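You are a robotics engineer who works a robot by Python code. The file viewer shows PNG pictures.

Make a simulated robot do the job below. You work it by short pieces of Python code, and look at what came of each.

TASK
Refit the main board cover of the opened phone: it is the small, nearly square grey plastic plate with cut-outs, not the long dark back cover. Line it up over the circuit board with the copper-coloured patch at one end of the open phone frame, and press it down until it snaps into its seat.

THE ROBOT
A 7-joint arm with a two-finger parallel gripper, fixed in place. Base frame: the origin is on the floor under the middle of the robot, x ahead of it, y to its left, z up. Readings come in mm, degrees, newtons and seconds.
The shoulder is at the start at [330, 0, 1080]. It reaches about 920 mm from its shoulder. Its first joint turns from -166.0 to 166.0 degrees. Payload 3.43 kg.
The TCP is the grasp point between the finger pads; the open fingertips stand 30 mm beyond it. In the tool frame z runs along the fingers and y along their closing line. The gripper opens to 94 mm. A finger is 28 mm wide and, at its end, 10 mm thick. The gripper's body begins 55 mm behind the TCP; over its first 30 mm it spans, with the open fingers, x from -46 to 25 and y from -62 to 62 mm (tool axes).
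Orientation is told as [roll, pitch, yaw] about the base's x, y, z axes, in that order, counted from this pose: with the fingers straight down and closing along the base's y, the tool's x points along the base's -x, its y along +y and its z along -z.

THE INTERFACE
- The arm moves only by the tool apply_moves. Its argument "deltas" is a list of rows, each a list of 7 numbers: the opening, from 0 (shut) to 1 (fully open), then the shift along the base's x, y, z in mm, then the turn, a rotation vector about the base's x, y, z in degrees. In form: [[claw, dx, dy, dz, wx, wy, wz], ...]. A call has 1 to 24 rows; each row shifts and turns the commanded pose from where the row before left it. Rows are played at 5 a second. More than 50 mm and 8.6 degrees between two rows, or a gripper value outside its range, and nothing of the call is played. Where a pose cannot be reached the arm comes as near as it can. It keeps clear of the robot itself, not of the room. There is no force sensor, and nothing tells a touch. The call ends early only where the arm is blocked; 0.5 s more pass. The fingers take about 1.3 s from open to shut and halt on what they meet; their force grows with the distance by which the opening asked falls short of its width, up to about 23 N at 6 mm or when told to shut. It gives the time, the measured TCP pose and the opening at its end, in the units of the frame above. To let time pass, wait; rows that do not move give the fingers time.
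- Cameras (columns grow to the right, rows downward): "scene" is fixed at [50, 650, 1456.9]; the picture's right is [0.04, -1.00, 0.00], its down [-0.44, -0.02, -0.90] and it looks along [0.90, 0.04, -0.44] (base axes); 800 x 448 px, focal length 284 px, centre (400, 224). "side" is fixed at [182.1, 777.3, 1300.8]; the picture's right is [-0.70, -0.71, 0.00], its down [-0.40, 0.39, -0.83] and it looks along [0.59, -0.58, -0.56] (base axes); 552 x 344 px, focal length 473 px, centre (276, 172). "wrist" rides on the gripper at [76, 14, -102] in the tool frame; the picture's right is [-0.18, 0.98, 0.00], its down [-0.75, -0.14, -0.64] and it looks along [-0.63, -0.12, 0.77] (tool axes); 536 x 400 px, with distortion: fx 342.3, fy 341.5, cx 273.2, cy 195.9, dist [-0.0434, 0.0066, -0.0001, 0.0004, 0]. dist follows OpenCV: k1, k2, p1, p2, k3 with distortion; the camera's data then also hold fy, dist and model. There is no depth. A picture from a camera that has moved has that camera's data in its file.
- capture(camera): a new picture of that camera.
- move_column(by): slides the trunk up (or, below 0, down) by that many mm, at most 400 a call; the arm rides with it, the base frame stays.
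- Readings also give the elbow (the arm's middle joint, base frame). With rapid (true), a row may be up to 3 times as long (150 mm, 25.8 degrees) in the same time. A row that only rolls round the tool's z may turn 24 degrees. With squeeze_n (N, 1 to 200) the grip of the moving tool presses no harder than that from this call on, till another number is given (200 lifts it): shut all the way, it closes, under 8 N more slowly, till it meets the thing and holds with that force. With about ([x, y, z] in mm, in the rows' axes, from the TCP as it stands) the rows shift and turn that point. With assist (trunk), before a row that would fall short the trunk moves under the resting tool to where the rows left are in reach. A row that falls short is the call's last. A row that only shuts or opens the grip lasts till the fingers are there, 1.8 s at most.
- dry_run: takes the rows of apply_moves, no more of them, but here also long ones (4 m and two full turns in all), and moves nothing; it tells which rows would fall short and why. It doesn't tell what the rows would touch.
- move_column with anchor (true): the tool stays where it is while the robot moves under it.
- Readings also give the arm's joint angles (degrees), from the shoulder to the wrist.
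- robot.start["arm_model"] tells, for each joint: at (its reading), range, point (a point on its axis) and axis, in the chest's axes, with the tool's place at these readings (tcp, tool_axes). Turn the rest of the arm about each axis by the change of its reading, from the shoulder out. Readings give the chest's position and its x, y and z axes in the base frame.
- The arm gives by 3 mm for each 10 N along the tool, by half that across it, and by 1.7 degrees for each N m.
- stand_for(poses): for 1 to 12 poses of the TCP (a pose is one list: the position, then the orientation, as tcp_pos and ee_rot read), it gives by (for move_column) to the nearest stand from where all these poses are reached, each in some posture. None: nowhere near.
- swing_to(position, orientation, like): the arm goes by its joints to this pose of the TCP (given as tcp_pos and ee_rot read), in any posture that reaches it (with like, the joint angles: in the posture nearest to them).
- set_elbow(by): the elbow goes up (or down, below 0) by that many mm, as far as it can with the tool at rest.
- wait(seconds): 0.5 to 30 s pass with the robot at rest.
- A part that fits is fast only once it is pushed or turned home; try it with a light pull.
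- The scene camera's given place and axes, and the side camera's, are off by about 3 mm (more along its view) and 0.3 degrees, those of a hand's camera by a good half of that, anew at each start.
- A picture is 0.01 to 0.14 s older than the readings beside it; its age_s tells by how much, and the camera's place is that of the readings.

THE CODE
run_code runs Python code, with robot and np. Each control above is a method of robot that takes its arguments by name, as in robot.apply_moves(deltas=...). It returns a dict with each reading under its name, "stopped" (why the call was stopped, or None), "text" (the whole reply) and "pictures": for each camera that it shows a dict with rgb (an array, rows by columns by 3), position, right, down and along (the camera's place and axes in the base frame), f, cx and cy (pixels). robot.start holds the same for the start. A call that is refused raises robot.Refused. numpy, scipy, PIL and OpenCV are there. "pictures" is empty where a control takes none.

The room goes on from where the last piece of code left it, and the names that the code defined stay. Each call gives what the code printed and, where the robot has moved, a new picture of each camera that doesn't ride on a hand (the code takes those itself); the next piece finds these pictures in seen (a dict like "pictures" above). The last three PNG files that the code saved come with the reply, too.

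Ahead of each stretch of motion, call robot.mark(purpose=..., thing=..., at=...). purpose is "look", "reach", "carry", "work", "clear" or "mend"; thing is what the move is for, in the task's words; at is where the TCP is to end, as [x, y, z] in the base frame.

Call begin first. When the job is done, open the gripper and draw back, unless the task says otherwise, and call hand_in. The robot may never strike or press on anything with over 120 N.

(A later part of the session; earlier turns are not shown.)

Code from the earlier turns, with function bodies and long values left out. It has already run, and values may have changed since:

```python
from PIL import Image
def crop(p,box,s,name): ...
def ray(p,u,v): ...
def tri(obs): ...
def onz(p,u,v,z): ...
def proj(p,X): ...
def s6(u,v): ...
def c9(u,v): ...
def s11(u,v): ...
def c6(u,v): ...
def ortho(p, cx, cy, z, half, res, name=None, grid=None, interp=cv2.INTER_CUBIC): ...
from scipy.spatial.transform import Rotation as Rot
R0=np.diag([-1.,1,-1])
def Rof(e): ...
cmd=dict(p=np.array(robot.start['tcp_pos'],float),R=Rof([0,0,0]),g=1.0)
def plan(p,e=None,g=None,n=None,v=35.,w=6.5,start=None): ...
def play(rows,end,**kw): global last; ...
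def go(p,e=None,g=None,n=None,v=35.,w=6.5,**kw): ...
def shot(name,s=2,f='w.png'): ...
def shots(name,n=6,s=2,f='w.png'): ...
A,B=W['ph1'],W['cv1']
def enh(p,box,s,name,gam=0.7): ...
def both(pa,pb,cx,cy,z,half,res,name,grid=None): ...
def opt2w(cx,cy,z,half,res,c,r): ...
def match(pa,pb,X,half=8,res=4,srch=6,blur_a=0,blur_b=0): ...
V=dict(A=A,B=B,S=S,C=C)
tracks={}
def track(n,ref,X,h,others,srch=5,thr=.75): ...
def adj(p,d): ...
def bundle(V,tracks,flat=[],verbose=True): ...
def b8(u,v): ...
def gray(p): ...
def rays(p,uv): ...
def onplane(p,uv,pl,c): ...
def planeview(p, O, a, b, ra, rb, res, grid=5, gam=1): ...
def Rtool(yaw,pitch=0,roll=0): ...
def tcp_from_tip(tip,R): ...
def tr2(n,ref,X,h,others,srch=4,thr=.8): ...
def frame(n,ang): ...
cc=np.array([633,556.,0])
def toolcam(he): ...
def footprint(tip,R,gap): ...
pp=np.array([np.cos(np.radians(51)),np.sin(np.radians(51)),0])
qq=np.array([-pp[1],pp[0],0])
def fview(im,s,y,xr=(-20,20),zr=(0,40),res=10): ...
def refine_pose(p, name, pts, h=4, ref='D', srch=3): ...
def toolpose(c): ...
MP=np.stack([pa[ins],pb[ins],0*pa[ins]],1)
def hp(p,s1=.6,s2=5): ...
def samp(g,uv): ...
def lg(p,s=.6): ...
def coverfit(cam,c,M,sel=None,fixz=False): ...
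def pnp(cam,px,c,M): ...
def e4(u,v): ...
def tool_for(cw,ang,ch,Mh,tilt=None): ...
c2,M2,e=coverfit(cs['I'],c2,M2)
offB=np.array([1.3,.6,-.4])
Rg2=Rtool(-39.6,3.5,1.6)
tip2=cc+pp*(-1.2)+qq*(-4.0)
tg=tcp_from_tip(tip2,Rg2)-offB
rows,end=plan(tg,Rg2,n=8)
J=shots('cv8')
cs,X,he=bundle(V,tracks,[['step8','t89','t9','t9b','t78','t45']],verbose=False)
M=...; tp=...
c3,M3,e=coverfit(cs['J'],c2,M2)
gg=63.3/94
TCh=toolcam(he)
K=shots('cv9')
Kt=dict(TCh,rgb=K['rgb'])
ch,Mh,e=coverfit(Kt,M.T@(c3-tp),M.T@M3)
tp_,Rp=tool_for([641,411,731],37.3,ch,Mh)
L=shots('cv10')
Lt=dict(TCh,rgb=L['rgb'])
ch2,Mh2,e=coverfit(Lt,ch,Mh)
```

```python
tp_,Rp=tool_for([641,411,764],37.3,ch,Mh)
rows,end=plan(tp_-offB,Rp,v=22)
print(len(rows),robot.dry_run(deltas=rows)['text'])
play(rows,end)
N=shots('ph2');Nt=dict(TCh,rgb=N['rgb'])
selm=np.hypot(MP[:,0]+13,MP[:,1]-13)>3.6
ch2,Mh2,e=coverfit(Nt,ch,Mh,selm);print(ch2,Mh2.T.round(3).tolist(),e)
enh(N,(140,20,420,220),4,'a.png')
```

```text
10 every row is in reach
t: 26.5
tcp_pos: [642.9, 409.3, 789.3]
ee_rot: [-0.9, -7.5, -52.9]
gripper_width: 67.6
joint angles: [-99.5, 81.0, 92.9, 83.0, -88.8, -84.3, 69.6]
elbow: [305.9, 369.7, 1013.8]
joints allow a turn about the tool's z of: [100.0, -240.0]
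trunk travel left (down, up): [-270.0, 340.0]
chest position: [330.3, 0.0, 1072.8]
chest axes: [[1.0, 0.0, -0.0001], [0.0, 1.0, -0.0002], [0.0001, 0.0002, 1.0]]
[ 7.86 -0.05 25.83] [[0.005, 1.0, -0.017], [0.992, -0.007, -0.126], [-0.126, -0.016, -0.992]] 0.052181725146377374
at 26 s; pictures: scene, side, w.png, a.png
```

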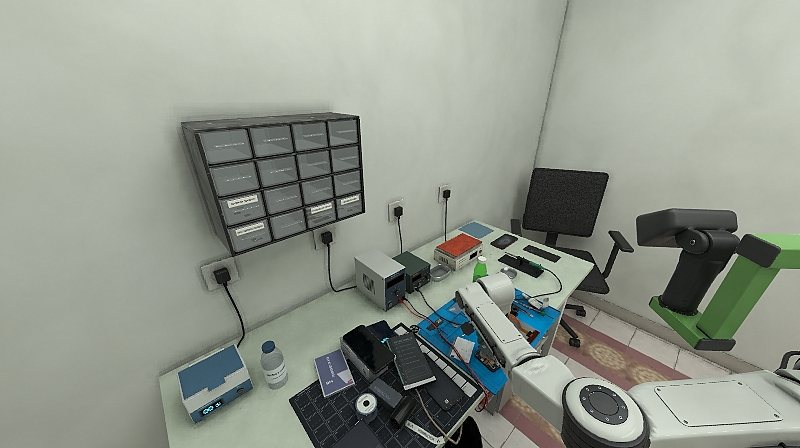

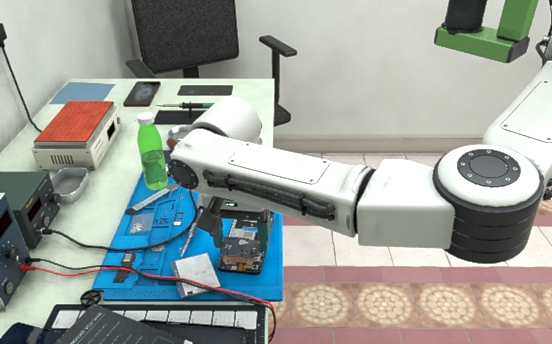

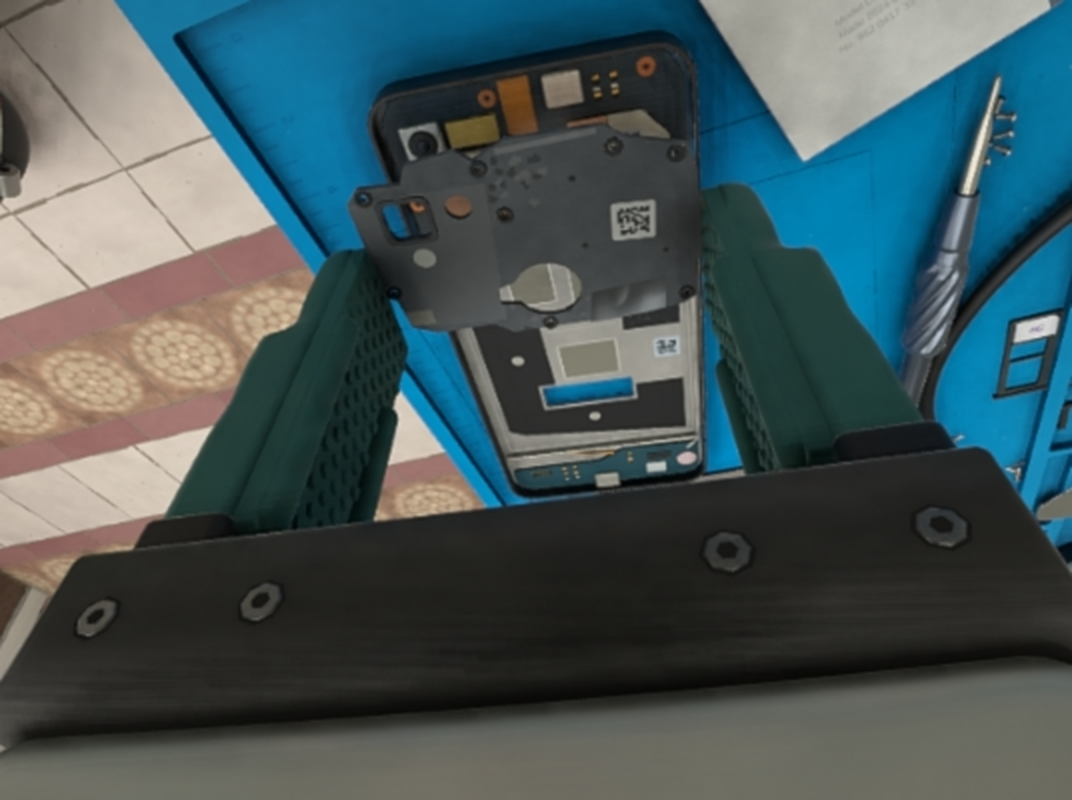

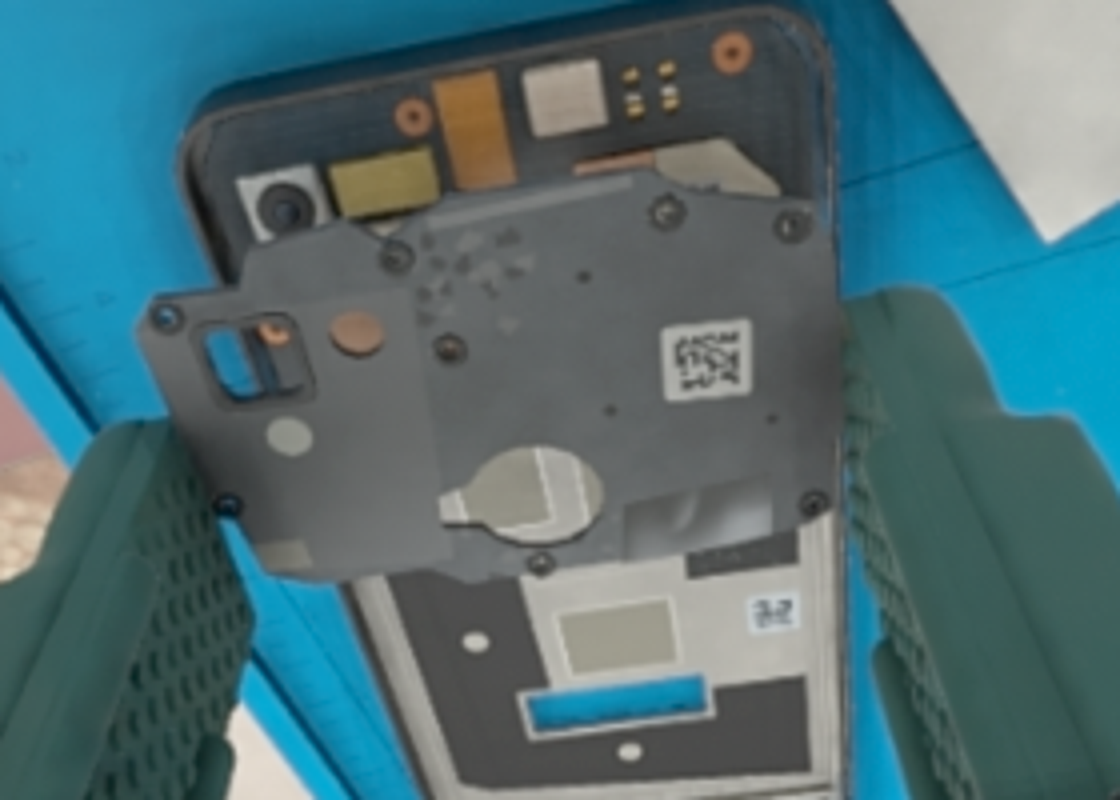

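```python
V['N']=N
p37,q37=frame(np.array([0,0,1.]),37.3)
pu,pv=frame(np.array([0,0,1.]),35)
def ph(u,r,z=728.8): return np.array([641,411,z])+pu*u-pv*r
def rawpt(P): # world point in refined frame -> same pixel in raw A
    return onz(A,*proj(cs['A'],P)[0],P[2])
def addpt(n,P,h,others='N'):
    tracks.pop(n,None);tr2(n,'A',rawpt(P),h,others,srch=4,thr=.75)
addpt('h3',ph(-8.5,-18),2.6);addpt('h7',ph(27.5,-19.7),2.6);addpt('shield',ph(9.5,-17.7),5);addpt('lens',ph(-24.5,-11),3);addpt('yel',ph(-12.5,-13),4);addpt('org2',ph(-1.7,-20),4);addpt('pins',ph(18.5,-17.5),3.5)
for n,q in dict(dotL=(285,216),dotB=(214,283),usb=(110,295),wh=(148,339)).items():
    tracks.pop(n,None);tr2(n,'A',onz(A,q[0]/2-.5,q[1]/2-.5,726),3 if n[0]=='d' else 5,'N',srch=5,thr=.7)
tr2('batc','B',X['batc'],4,'N',srch=5)
print()
cs,X,he=bundle(V,tracks,[['step8','t89','t9','t9b','t78','t45']],verbose=False);print(he)
for n in['h3','h7','screw','qrph','shield','lens','cam','yel','org2','pins','dotL','dotB','dot1','usb','wh','batc','t78']:
    if n in X:print(n,X[n],{k:round(float(np.linalg.norm(proj(cs[k],X[n])[0]-uv)),2) for k,uv in tracks[n].items()})
tpN,MN=toolpose(cs['N']);print(tpN,cmd['p'],Rot.from_matrix(MN@R0).as_euler('xyz',degrees=True))
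ims=[planeview(cs[k],[641,411,730.5],p37,-q37,(-45,45),(-35,125),8,gam=.6) for k in'AN']
Image.fromarray(np.hstack(ims)).save('a.png')
```

```text
h3  N 0.93; h7  N 0.91; shield  N 0.97; lens  N 0.96; yel  N 0.99; org2  N 0.96; pins  N 0.88; dotL  N 0.99; dotB  N 0.98; usb  N 0.96; wh  N 0.97; batc  N 1.00; 
[-1.62  0.93  0.56  0.05 -0.11 -0.01]
h3 [623.88 421.07 728.64] {'A': 0.08, 'N': 0.06}
h7 [652.38 443.13 728.58] {'A': 0.04, 'N': 0.02}
screw [651.83 443.45 728.65] {'A': 0.09, 'B': 0.07}
qrph [657.45 428.3  729.67] {'A': 0.03, 'B': 0.06, 'S': 0.21}
shield [638.2  430.81 729.67] {'A': 0.04, 'N': 0.03}
lens [614.19 405.89 730.13] {'A': 0.03, 'N': 0.02}
cam [615.17 405.03 730.09] {'A': 0.01, 'S': 0.04, 'C': 0.08}
yel [623.01 414.44 729.67] {'A': 0.02, 'N': 0.02}
org2 [628.08 426.53 728.95] {'A': 0.05, 'N': 0.03}
pins [646.19 436.12 728.71] {'A': 0.02, 'N': 0.01}
dotL [665.49 347.11 727.3 ] {'A': 0.0, 'N': 0.0}
dotB [700.87 334.47 727.37] {'A': 0.02, 'N': 0.02}
dot1 [684.4  390.18 727.87] {'A': 0.01, 'S': 0.06, 'C': 0.18}
usb [721.91 305.96 729.58] {'A': 0.02, 'N': 0.03}
wh [734.75 320.48 728.79] {'A': 0.03, 'N': 0.03}
batc [698.92 442.91 728.47] {'B': 0.13, 'A': 0.07, 'S': 0.41, 'C': 0.2, 'N': 0.05}
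t78 [592.3  509.78 724.03] {'B': 0.51, 'S': 0.33, 'C': 0.08, 'D': 0.25, 'E': 0.1, 'F': 0.23, 'G': 0.23, 'I': 0.44, 'J': 0.37}
[644.08 408.31 790.24] [642.78 407.08 790.91] [ -0.89  -7.58 -52.92]
at 26 s; pictures: a.png
```

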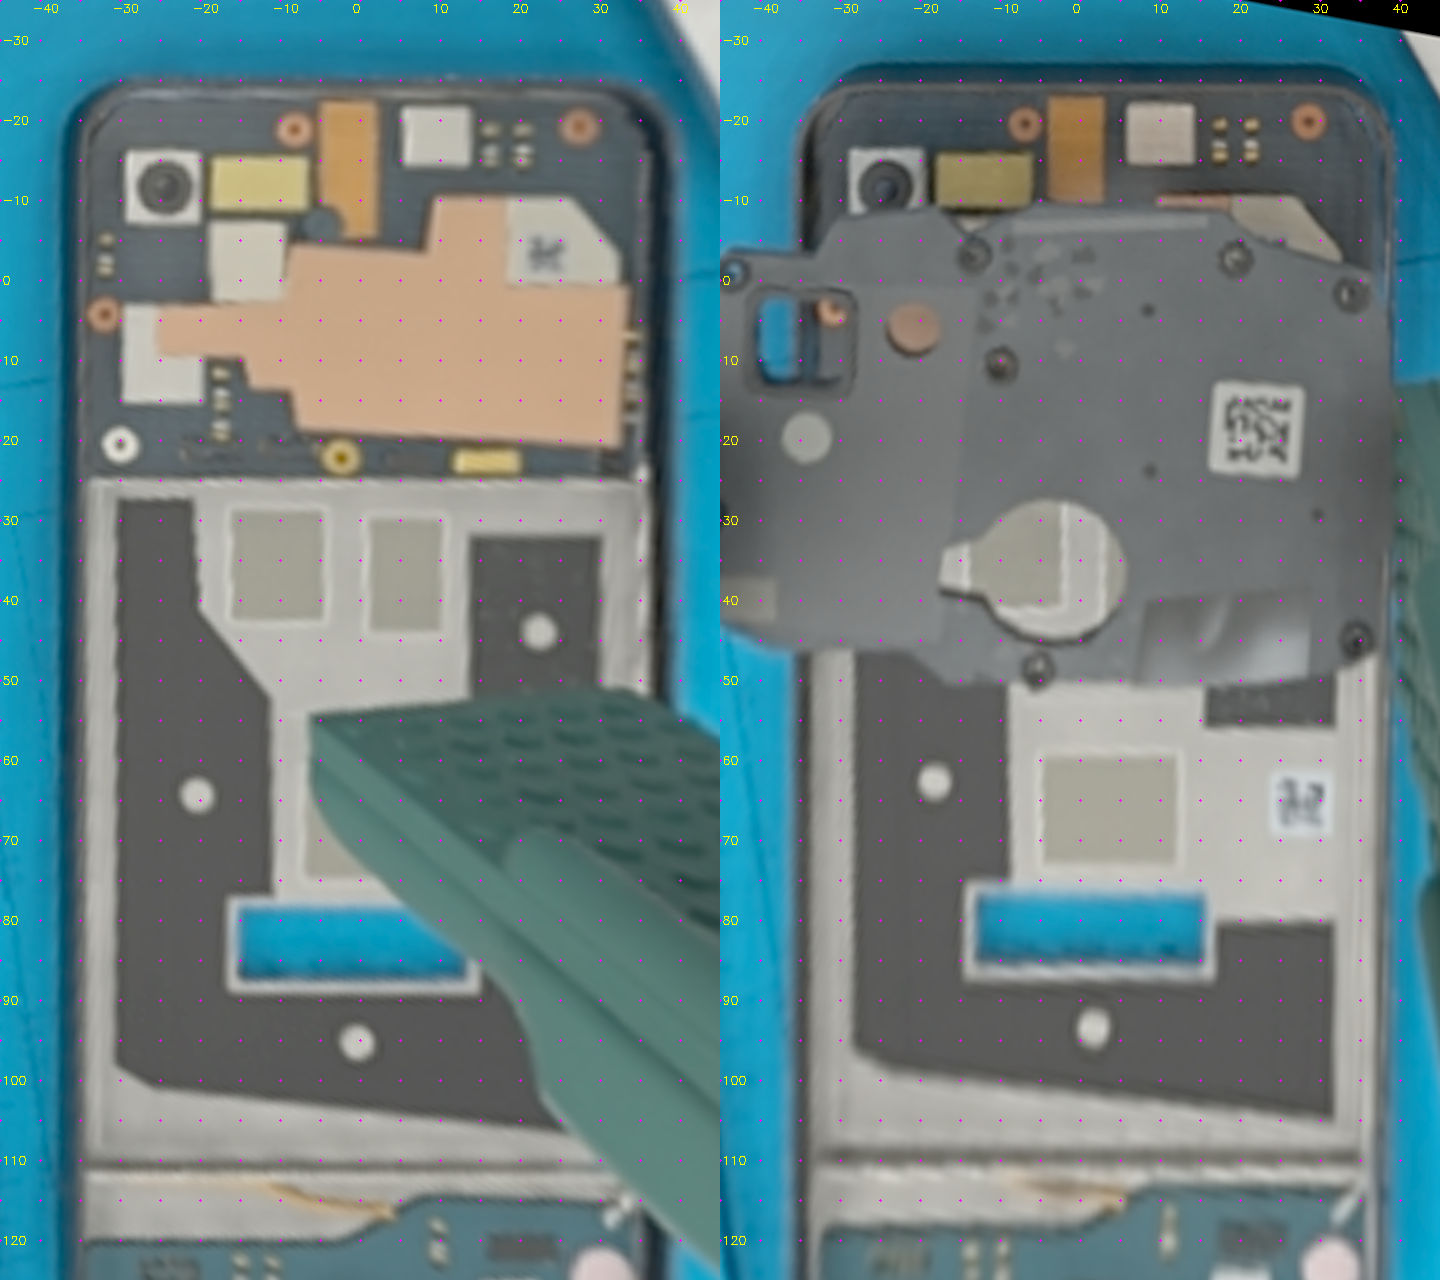

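```python
O0=np.array([641,411,0.])
ims=[planeview(cs[k],O0+[0,0,731],p37,-q37,(-42,44),(-30,28),14,grid=2.5,gam=.5) for k in'AN']
Image.fromarray(np.vstack(ims)).save('a.png')
ims=[planeview(cs[k],O0+[0,0,731],p37,-q37,(-42,44),(85,135),14,grid=2.5,gam=.5) for k in'AN']
Image.fromarray(np.vstack(ims)).save('b.png')
Image.fromarray(planeview(dict(toolcam(he),rgb=N['rgb']),ch2+toolcam(he)['position']-TCh['position'],Mh2[:,0],-Mh2[:,1],(-42,44),(-30,28),14,grid=2.5,gam=.6)).save('c.png')
```

```text
at 26 s; pictures: a.png, b.png, c.png
```

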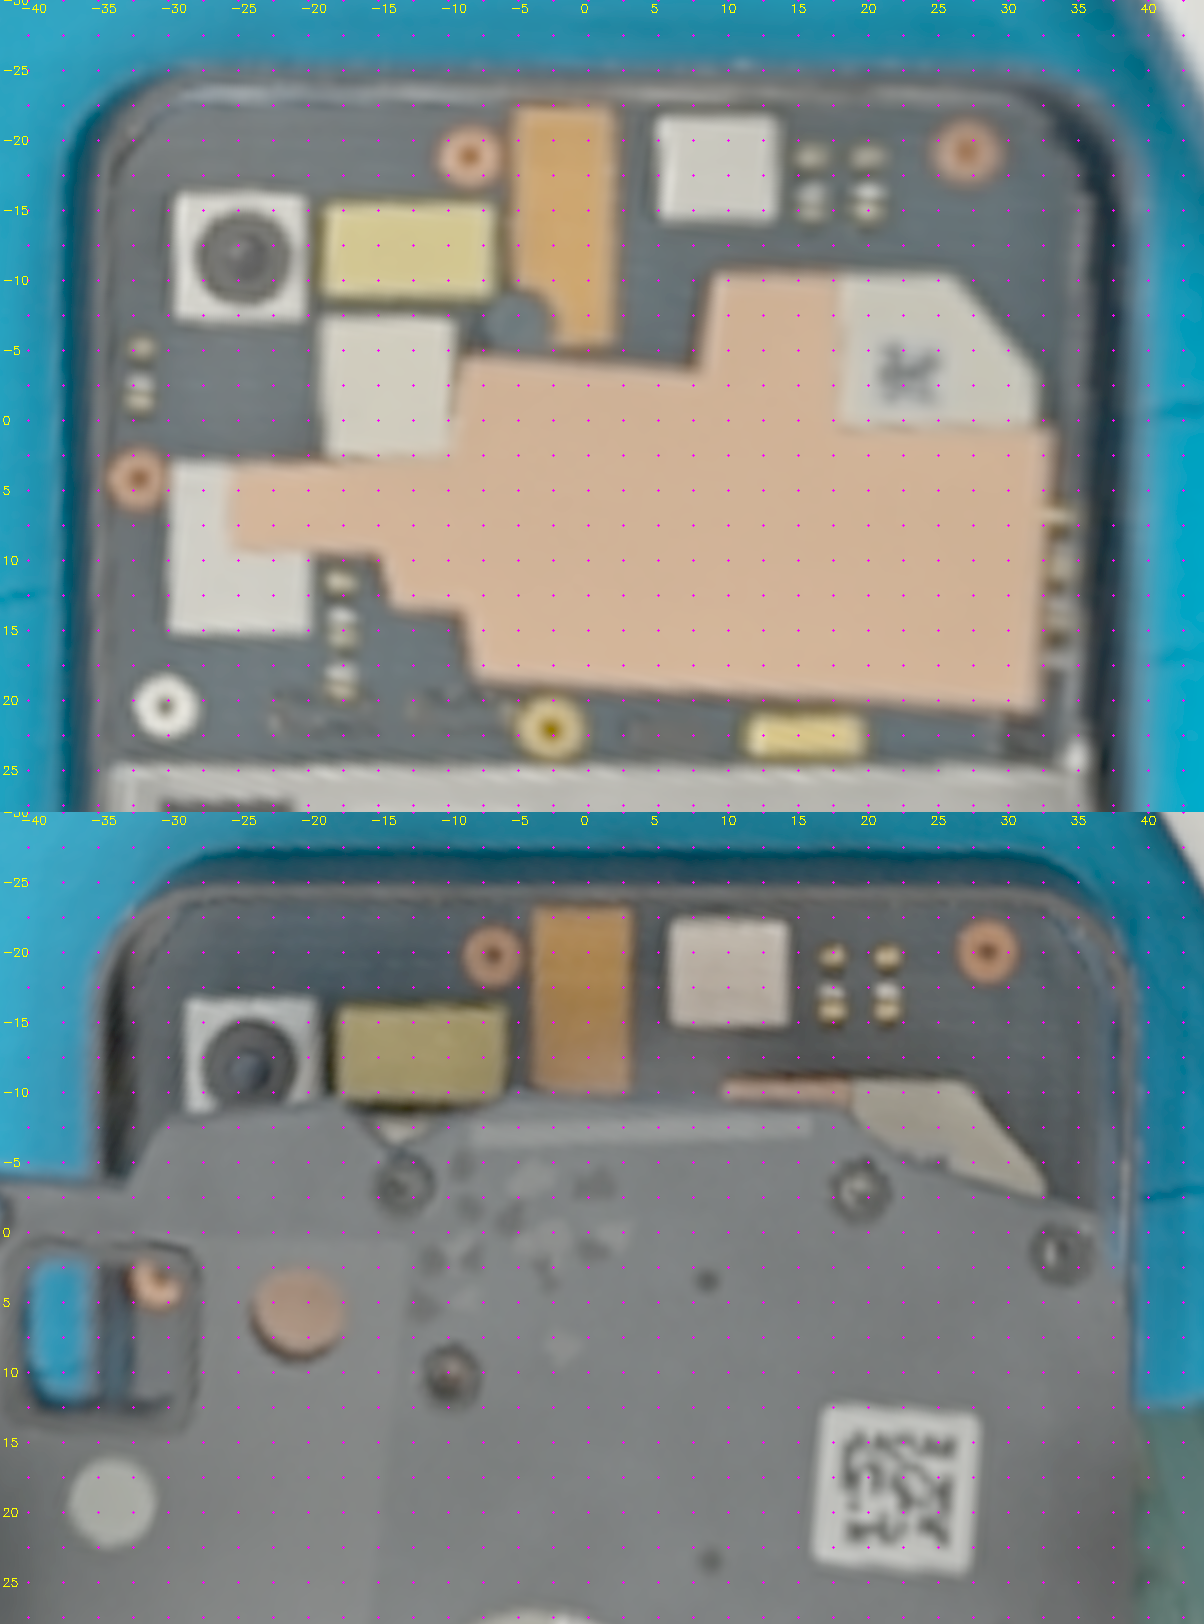

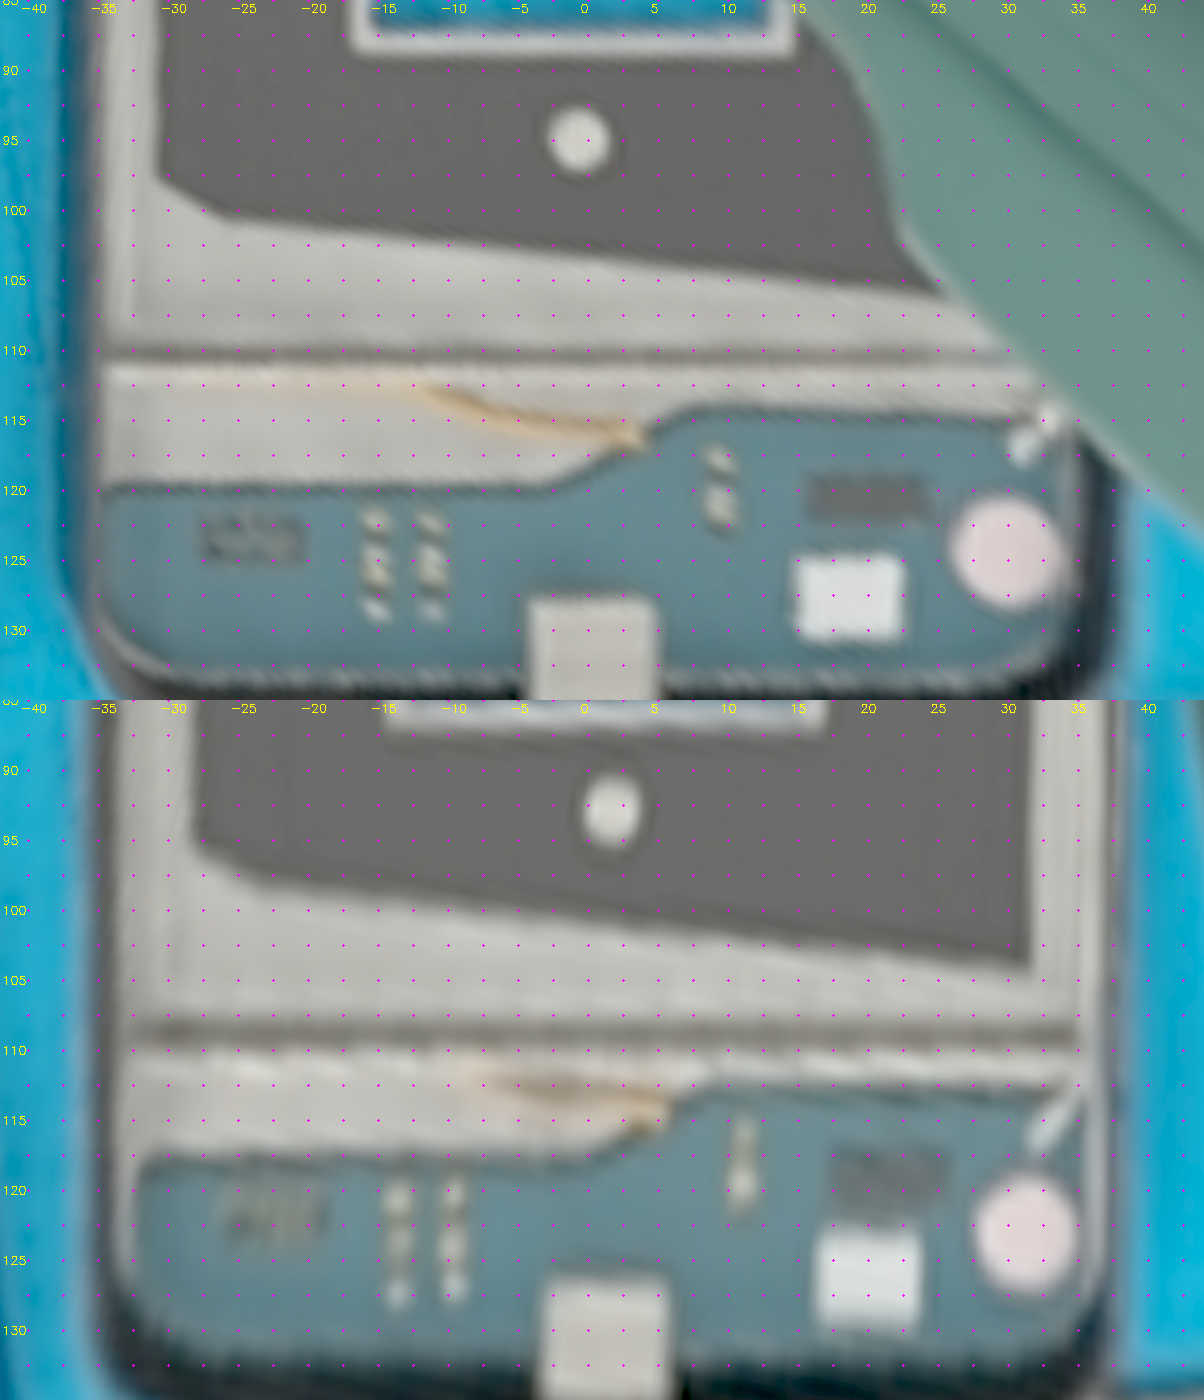

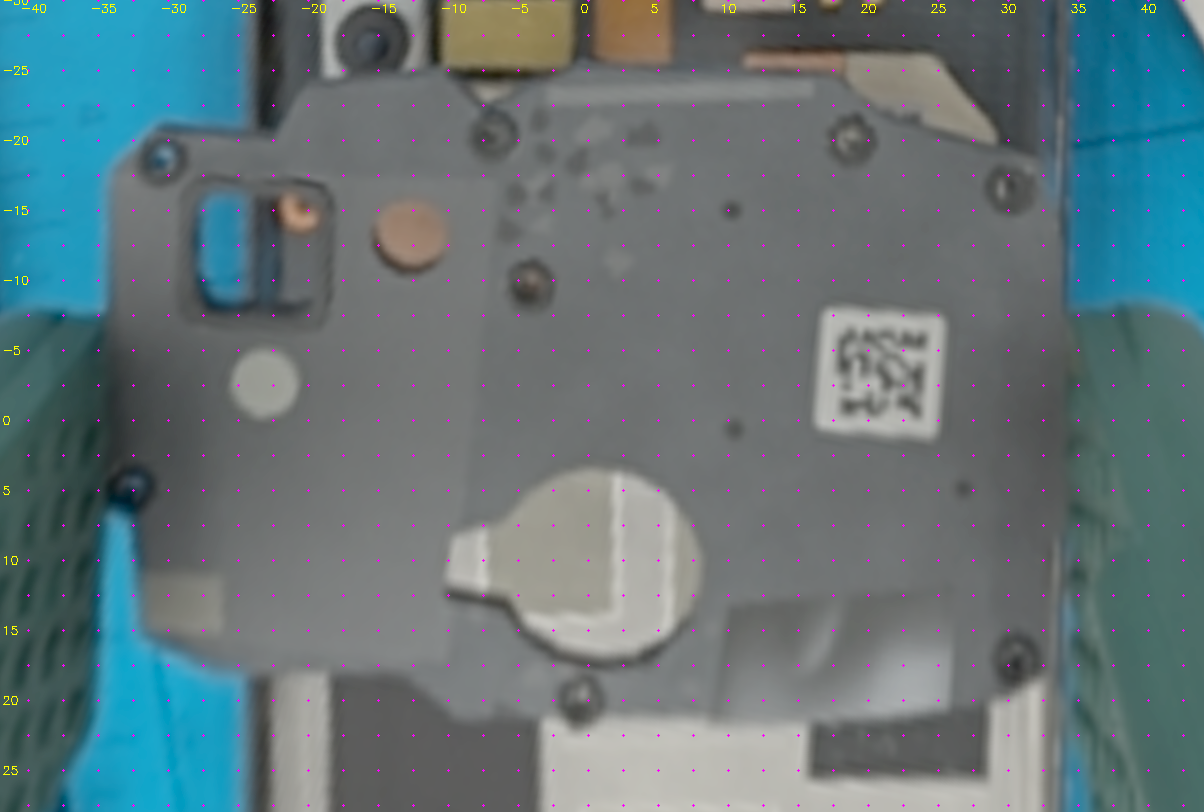

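```python
def cover_world(k,c_t,M_t):
    Tc=toolcam(he);tp,M=toolpose(cs[k])
    c,Mw,e=coverfit(cs[k],tp+M@c_t,M@M_t,selm);return c,Mw,e,tp,M
def report(c,Mw):
    d=c-O0;print('cover u %.2f r %.2f z %.2f ang %.2f tilt_a %.2f tilt_b %.2f'%(d@p37,-d@q37,c[2],np.degrees(np.arctan2(Mw[1,0],Mw[0,0])),np.degrees(Mw[2,0]),np.degrees(Mw[2,1])))
cN,MwN,e,tpN,MN=cover_world('N',ch2,Mh2);report(cN,MwN);print(e)
ch,Mh=MN.T@(cN-tpN),MN.T@MwN;print(ch,Mh.T)
seat=O0+p37*.8-q37*2.0
def correct(c,Mw,tp,cz,ang=38.8,tb=2.,ta=.5):
    u,v=frame(np.array([0,0,1.]),ang);Mt=np.stack([u,v,[0,0,1]],1)@Rot.from_euler('xy',[tb,-ta],degrees=True).as_matrix()
    dR=Rot.from_matrix(Mt@Mw.T);tpn=seat+[0,0,cz]+dR.apply(tp-c)
    return cmd['p']+(tpn-tp),dR*cmd['R']
pt,Rt_=correct(cN,MwN,tpN,735.3);print(pt,Rt_.as_euler('xyz',degrees=True))
robot.mark(purpose='carry',thing='main board cover',at=pt.round().tolist())
go(pt,Rt_,n=8)
P_=shots('ph3');V['P']=P_
enh(P_,(140,40,420,220),4,'a.png')
```

```text
cover u 0.35 r -0.11 z 763.34 ang 37.36 tilt_a 0.05 tilt_b -0.35
0.052177341616401175
[ 7.63 -0.08 26.12] [[ 0.    1.   -0.02]
 [ 0.99 -0.01 -0.13]
 [-0.13 -0.02 -0.99]]
[645.02 404.76 762.68] [ -0.45  -5.2  -51.56]
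t: 28.3
tcp_pos: [644.9, 404.4, 760.8]
ee_rot: [-0.5, -5.5, -51.5]
gripper_width: 67.6
joint angles: [-98.8, 79.2, 94.7, 83.1, -85.1, -82.4, 66.9]
elbow: [309.9, 367.5, 1000.0]
joints allow a turn about the tool's z of: [100.0, -240.0]
trunk travel left (down, up): [-270.0, 340.0]
chest position: [330.4, 0.0, 1072.9]
chest axes: [[1.0, 0.0, -0.0001], [0.0, 1.0, -0.0002], [0.0001, 0.0002, 1.0]]
at 28 s; pictures: scene, side, w.png, a.png
```

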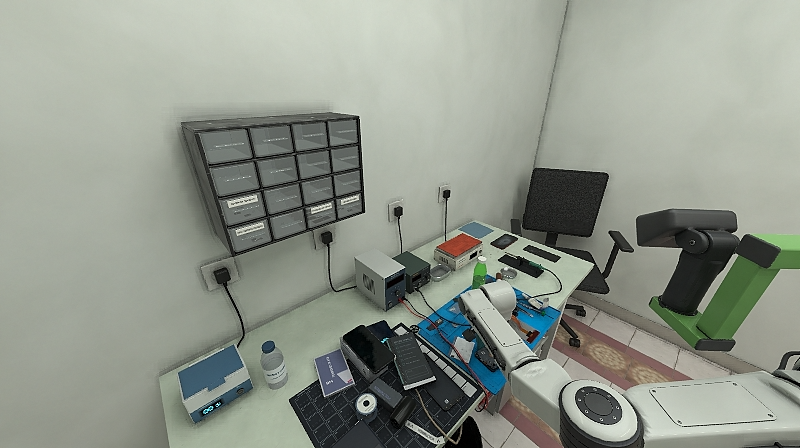

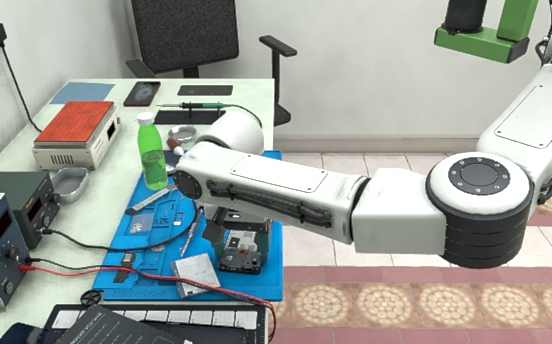

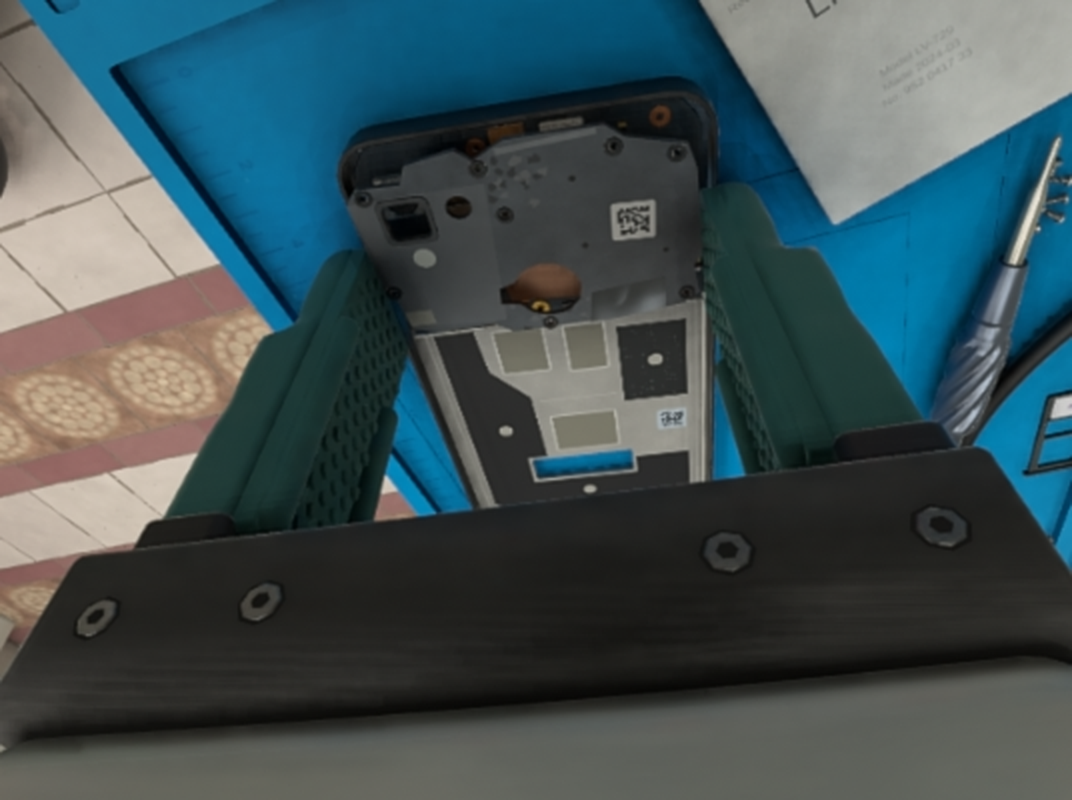

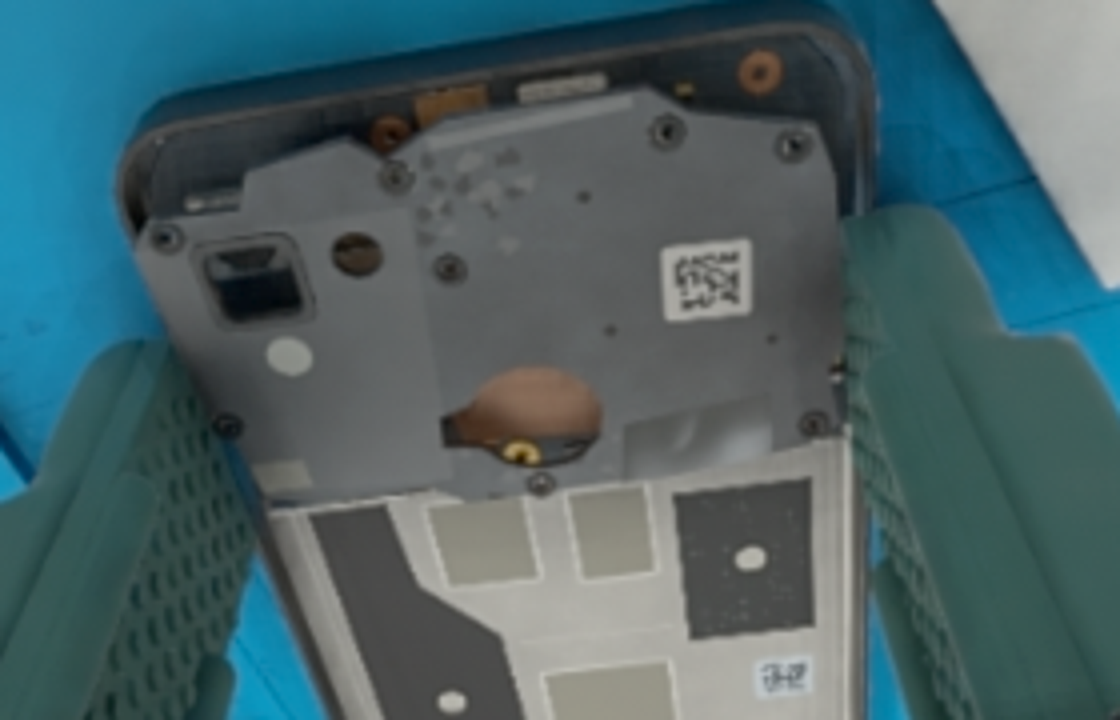

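```python
def phc(u,r,z):return O0+p37*u-q37*r+[0,0,z]
def newtrack(n,ref,P,h,others):
    tracks.pop(n,None);tr2(n,ref,onz(V[ref],*proj(cs[ref],P)[0],P[2]),h,others,srch=3,thr=.8)
newtrack('qr2','N',phc(27.5,65,728.5),4.5,'P');newtrack('pad3','N',phc(4,66,728.5),9,'P')
newtrack('padL','A',phc(-10,39,728.5),7,'P');newtrack('padR','A',phc(6,40,728.5),7,'P')
def addview(name,ns,thr=.85):
    for n,(ref,h) in ns.items():
        ua,ub,sc=match(V[ref],V[name],onz(V[ref],*tracks[n][ref],X[n][2]),h,res=6,srch=3)
        if sc>thr:tracks[n][name]=ub
        print(n,round(sc,2),end='; ')
    print()
addview('P',dict(h7=('N',2.6),dotL=('N',3),dotB=('N',3),batc=('N',4),dot1=('A',3)))
cs,X,he=bundle(V,tracks,[['step8','t89','t9','t9b','t78','t45']],verbose=False);print(he)
for n in['h7','dotL','dotB','dot1','qr2','pad3','padL','padR','batc']:
    if n in X:print(n,X[n],{k:round(float(np.linalg.norm(proj(cs[k],X[n])[0]-uv)),2) for k,uv in tracks[n].items()})
cP,MwP,e,tpP,MP_=cover_world('P',ch,Mh);report(cP,MwP);print(e,tpP,cmd['p'])
ims=[planeview(cs['P'],O0+[0,0,z],p37,-q37,(-42,44),(-30,32),12,grid=2.5,gam=.5) for z in(730.3,)]
ims.append(planeview(cs['P'],cP-MwP[:,0]*((cP-O0)@p37)-MwP[:,1]*((cP-O0)@q37),p37+[0,0,MwP[2,0]],-q37-[0,0,MwP[2,1]],(-42,44),(-30,32),12,grid=2.5,gam=.5))
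Image.fromarray(np.vstack(ims)).save('a.png')
```

```text
qr2  P 0.94; pad3  P 0.99; padL  P 0.88; padR  P 0.89; h7 0.94; dotL 0.99; dotB 0.99; batc 0.99; dot1 0.99; 
[-1.58  0.99  0.49  0.06 -0.09  0.  ]
h7 [652.22 443.07 728.6 ] {'A': 0.09, 'N': 0.17, 'P': 0.21}
dotL [665.35 347.02 727.37] {'A': 0.08, 'N': 0.03, 'P': 0.1}
dotB [700.68 334.38 727.49] {'A': 0.1, 'N': 0.05, 'P': 0.11}
dot1 [684.65 390.15 727.45] {'A': 0.02, 'S': 0.04, 'C': 0.22, 'P': 0.03}
qr2 [702.3  375.67 728.34] {'N': 0.01, 'P': 0.01}
pad3 [684.72 359.7  727.28] {'N': 0.03, 'P': 0.03}
padL [657.22 373.82 727.95] {'A': 0.37, 'P': 0.27}
padR [670.52 382.76 727.99] {'A': 0.27, 'P': 0.2}
batc [698.84 442.83 728.53] {'B': 0.17, 'A': 0.08, 'S': 0.34, 'C': 0.17, 'N': 0.04, 'P': 0.04}
cover u 0.65 r 2.34 z 735.28 ang 38.61 tilt_a 0.39 tilt_b 2.03
0.04889013670776129 [646.32 405.62 761.98] [645.02 404.76 762.68]
at 28 s; pictures: a.png
```

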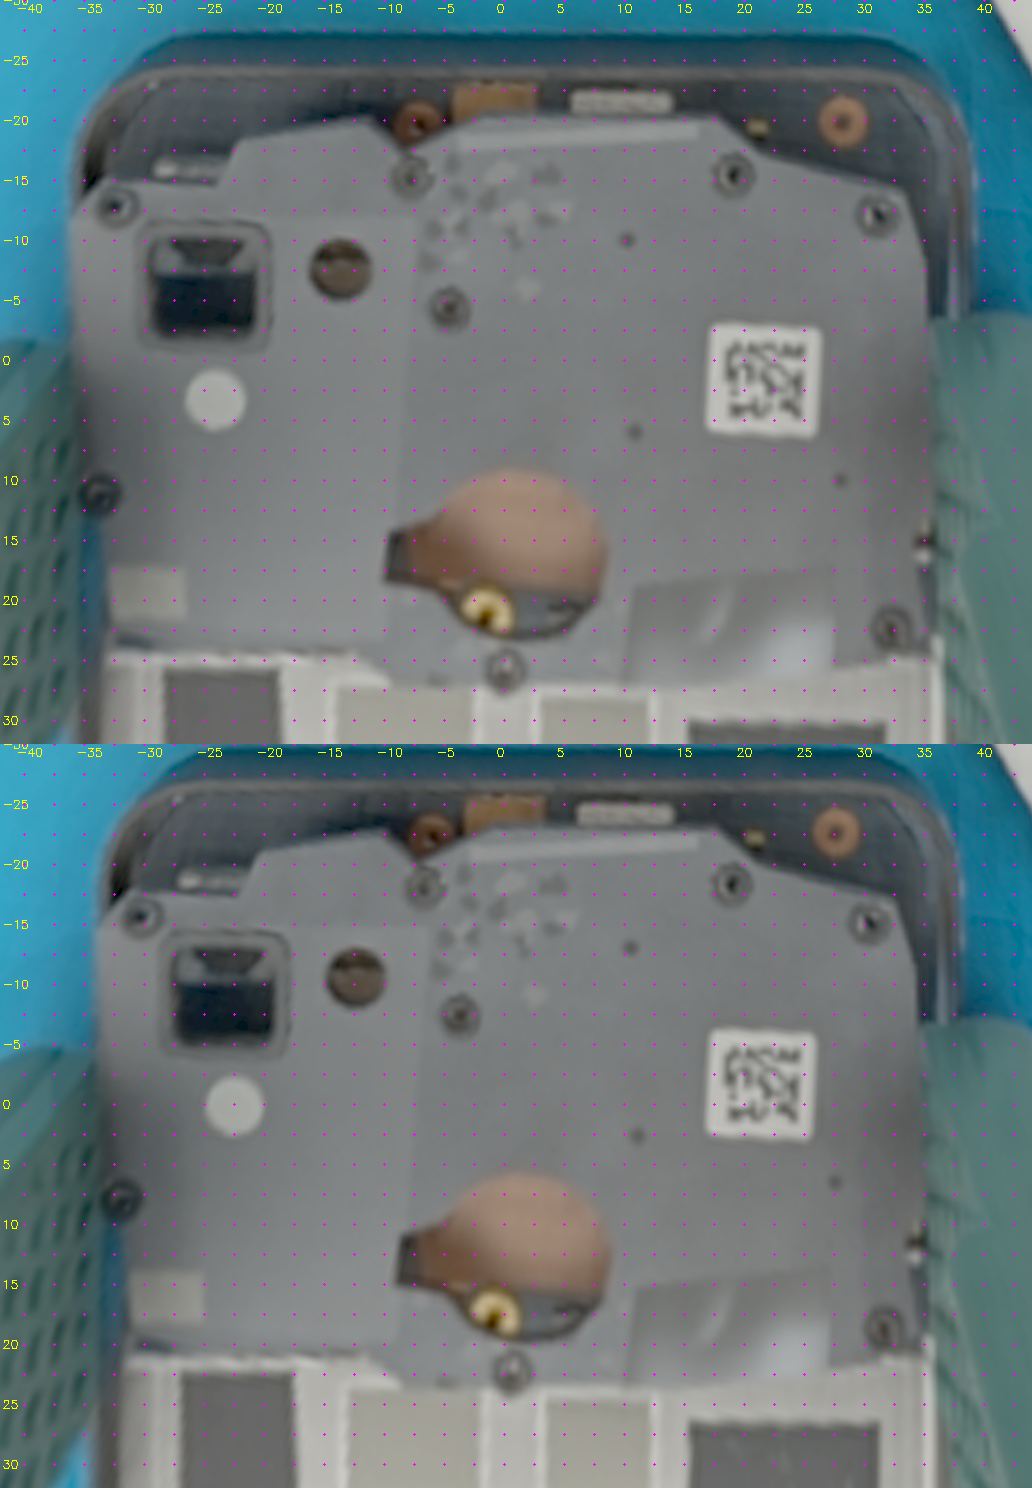

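```python
go(cmd['p']+p37*.25+q37*.2+[0,0,-2.2],n=3)
Q_=shots('ph4');V['Q']=Q_
PH=dict(h7=('P',2.6),dotL=('P',3),dotB=('P',3),batc=('P',4),dot1=('P',3),qr2=('P',4.5),pad3=('P',9),padL=('P',7),padR=('P',7))
addview('Q',PH)
cs,X,he=bundle(V,tracks,[['step8','t89','t9','t9b','t78','t45']],verbose=False);print(he,X['h7'])
for k in'PQ':
    c_,Mw_,e,tp,M=cover_world(k,ch,Mh);report(c_,Mw_);print(e,tp,M.T@(c_-tp))
enh(Q_,(140,40,420,220),4,'a.png')
```

```text
t: 29.0
tcp_pos: [645.0, 404.4, 760.4]
ee_rot: [-0.3, -5.5, -51.5]
gripper_width: 67.6
joint angles: [-98.8, 79.1, 94.7, 83.1, -84.9, -82.2, 66.9]
elbow: [309.9, 367.5, 1000.0]
joints allow a turn about the tool's z of: [100.0, -240.0]
trunk travel left (down, up): [-270.0, 340.0]
chest position: [330.2, -0.1, 1073.0]
chest axes: [[1.0, 0.0, 0.0], [0.0, 1.0, -0.0001], [0.0, 0.0001, 1.0]]
h7 0.97; dotL 0.99; dotB 0.99; batc 1.0; dot1 0.99; qr2 0.89; pad3 0.99; padL 0.99; padR 0.99; 
[-1.63  1.08  0.57  0.07 -0.08  0.02] [652.15 443.1  728.59]
cover u 0.62 r 2.26 z 735.34 ang 38.59 tilt_a 0.37 tilt_b 2.03
0.04889011329453195 [646.19 405.67 762.12] [ 7.7  -0.01 26.16]
cover u 0.83 r 2.26 z 734.84 ang 38.62 tilt_a 0.60 tilt_b 1.99
0.04826210988206359 [646.26 405.74 761.62] [ 7.7  -0.01 26.15]
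at 29 s; pictures: scene, side, w.png, a.png
```

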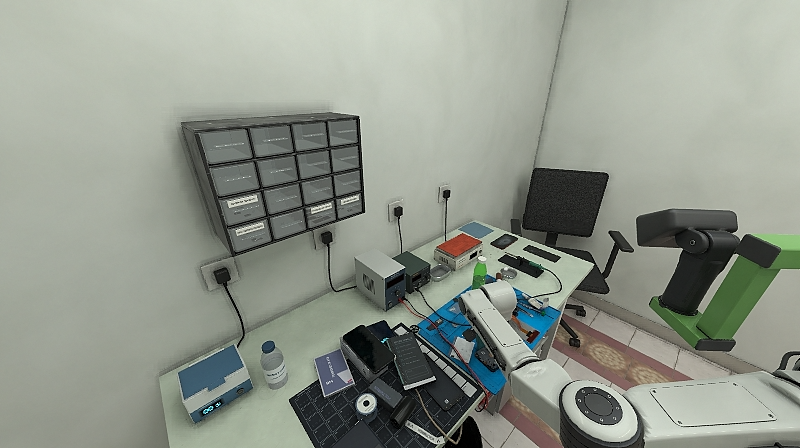

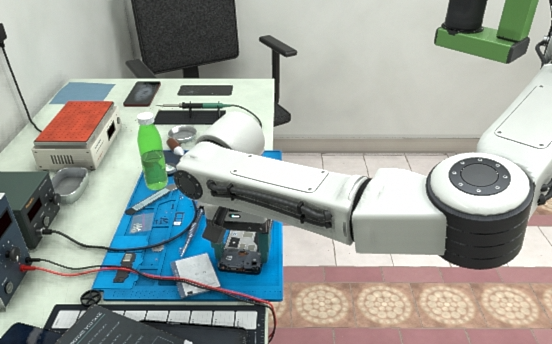

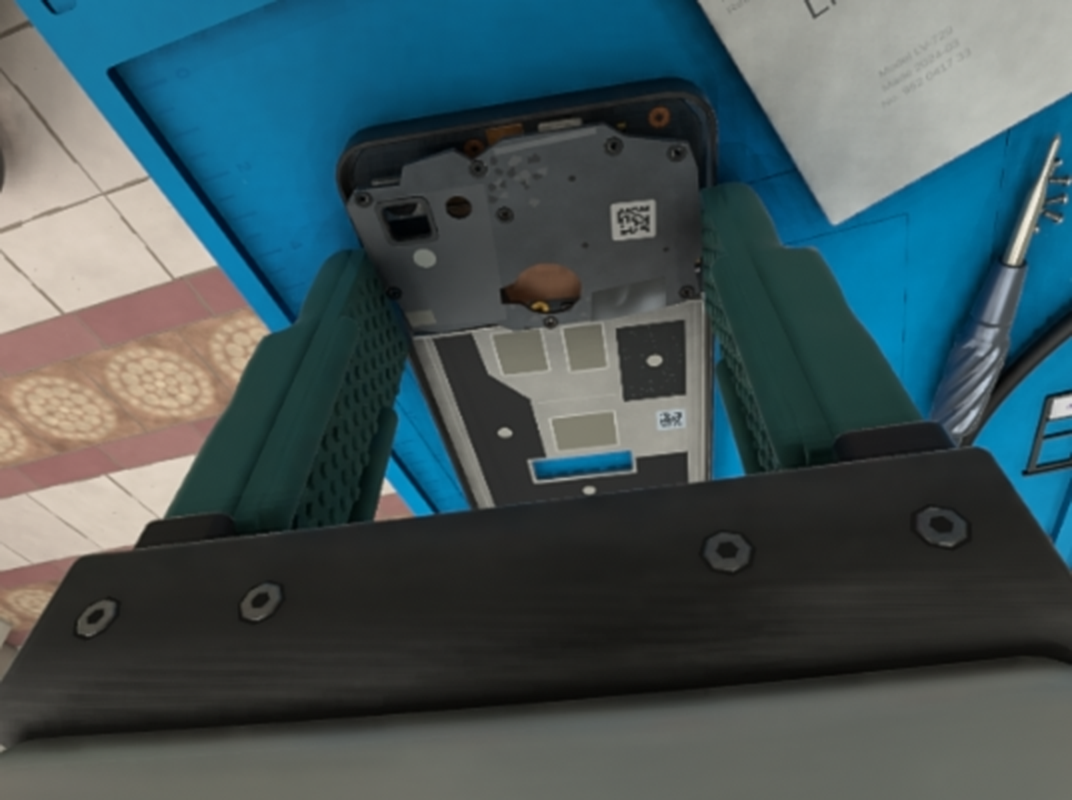

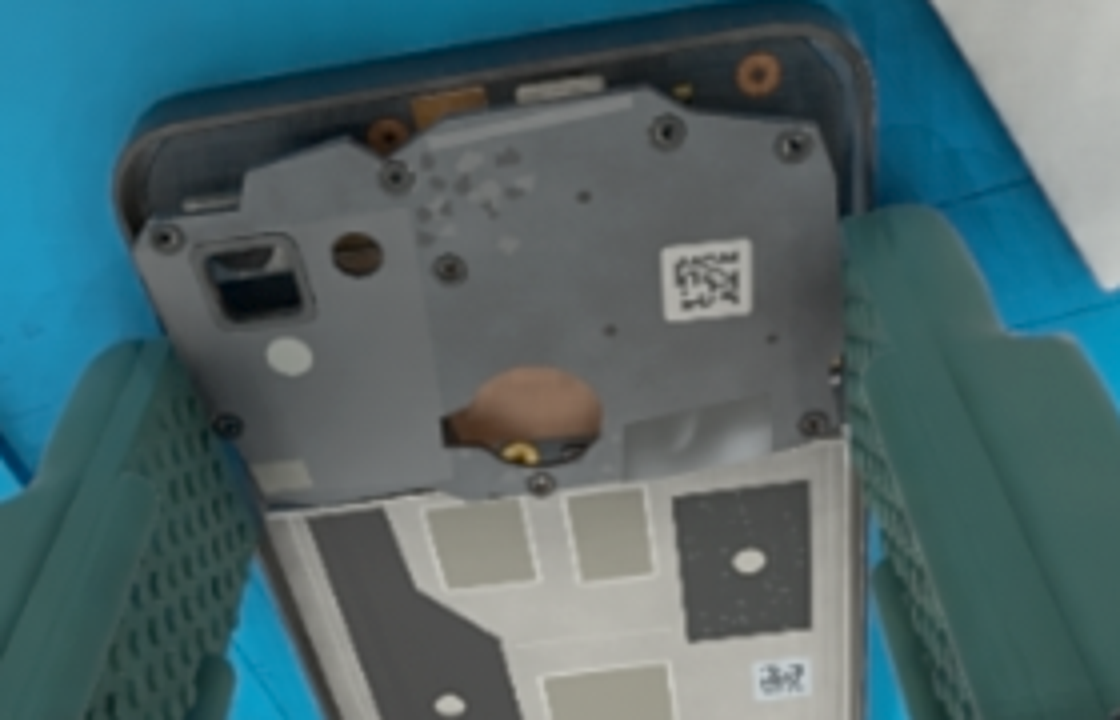

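```python
go_=75/94
robot.mark(purpose='carry',thing='main board cover',at=(cmd['p']+[0,0,1.8]).round().tolist())
play([[gg,0,0,1.8,0,0,0],[gg,0,0,0,0,0,0],[go_,0,0,0,0,0,0],[go_,0,0,0,0,0,0],[go_,0,0,0,0,0,0]],dict(p=cmd['p']+[0,0,1.8],g=go_))
R_=shots('ph5');V['R']=R_
addview('R',PH)
cs,X,he=bundle(V,tracks,[['step8','t89','t9','t9b','t78','t45']],verbose=False);print(he,X['h7'])
c5,M5,e=coverfit(cs['R'],c_-[0,0,3.2],Mw_@Rot.from_euler('x',-2,degrees=True).as_matrix(),selm);report(c5,M5);print(e)
enh(R_,(140,40,420,220),4,'a.png')
Image.fromarray(planeview(cs['R'],O0+[0,0,c5[2]],p37,-q37,(-42,44),(-30,32),12,grid=2.5,gam=.5)).save('b.png')
```

```text
t: 30.7
tcp_pos: [645.8, 405.6, 761.6]
ee_rot: [-0.6, -5.2, -51.6]
gripper_width: 74.8
joint angles: [-98.5, 79.2, 94.7, 82.9, -84.8, -82.5, 66.7]
elbow: [312.2, 363.2, 997.4]
joints allow a turn about the tool's z of: [100.0, -240.0]
trunk travel left (down, up): [-270.0, 340.0]
chest position: [330.4, 0.0, 1072.9]
chest axes: [[1.0, 0.0, -0.0001], [0.0, 1.0, -0.0002], [0.0001, 0.0002, 1.0]]
h7 0.62; dotL 0.99; dotB 0.99; batc 1.0; dot1 1.0; qr2 0.9; pad3 0.98; padL 0.98; padR 0.98; 
[-1.6   0.96  0.55  0.05 -0.09  0.  ] [652.23 443.1  728.5 ]
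cover u 0.70 r 2.84 z 729.66 ang 38.76 tilt_a 0.61 tilt_b 0.30
0.04098251161155465
at 31 s; pictures: scene, side, w.png, a.png, b.png
```

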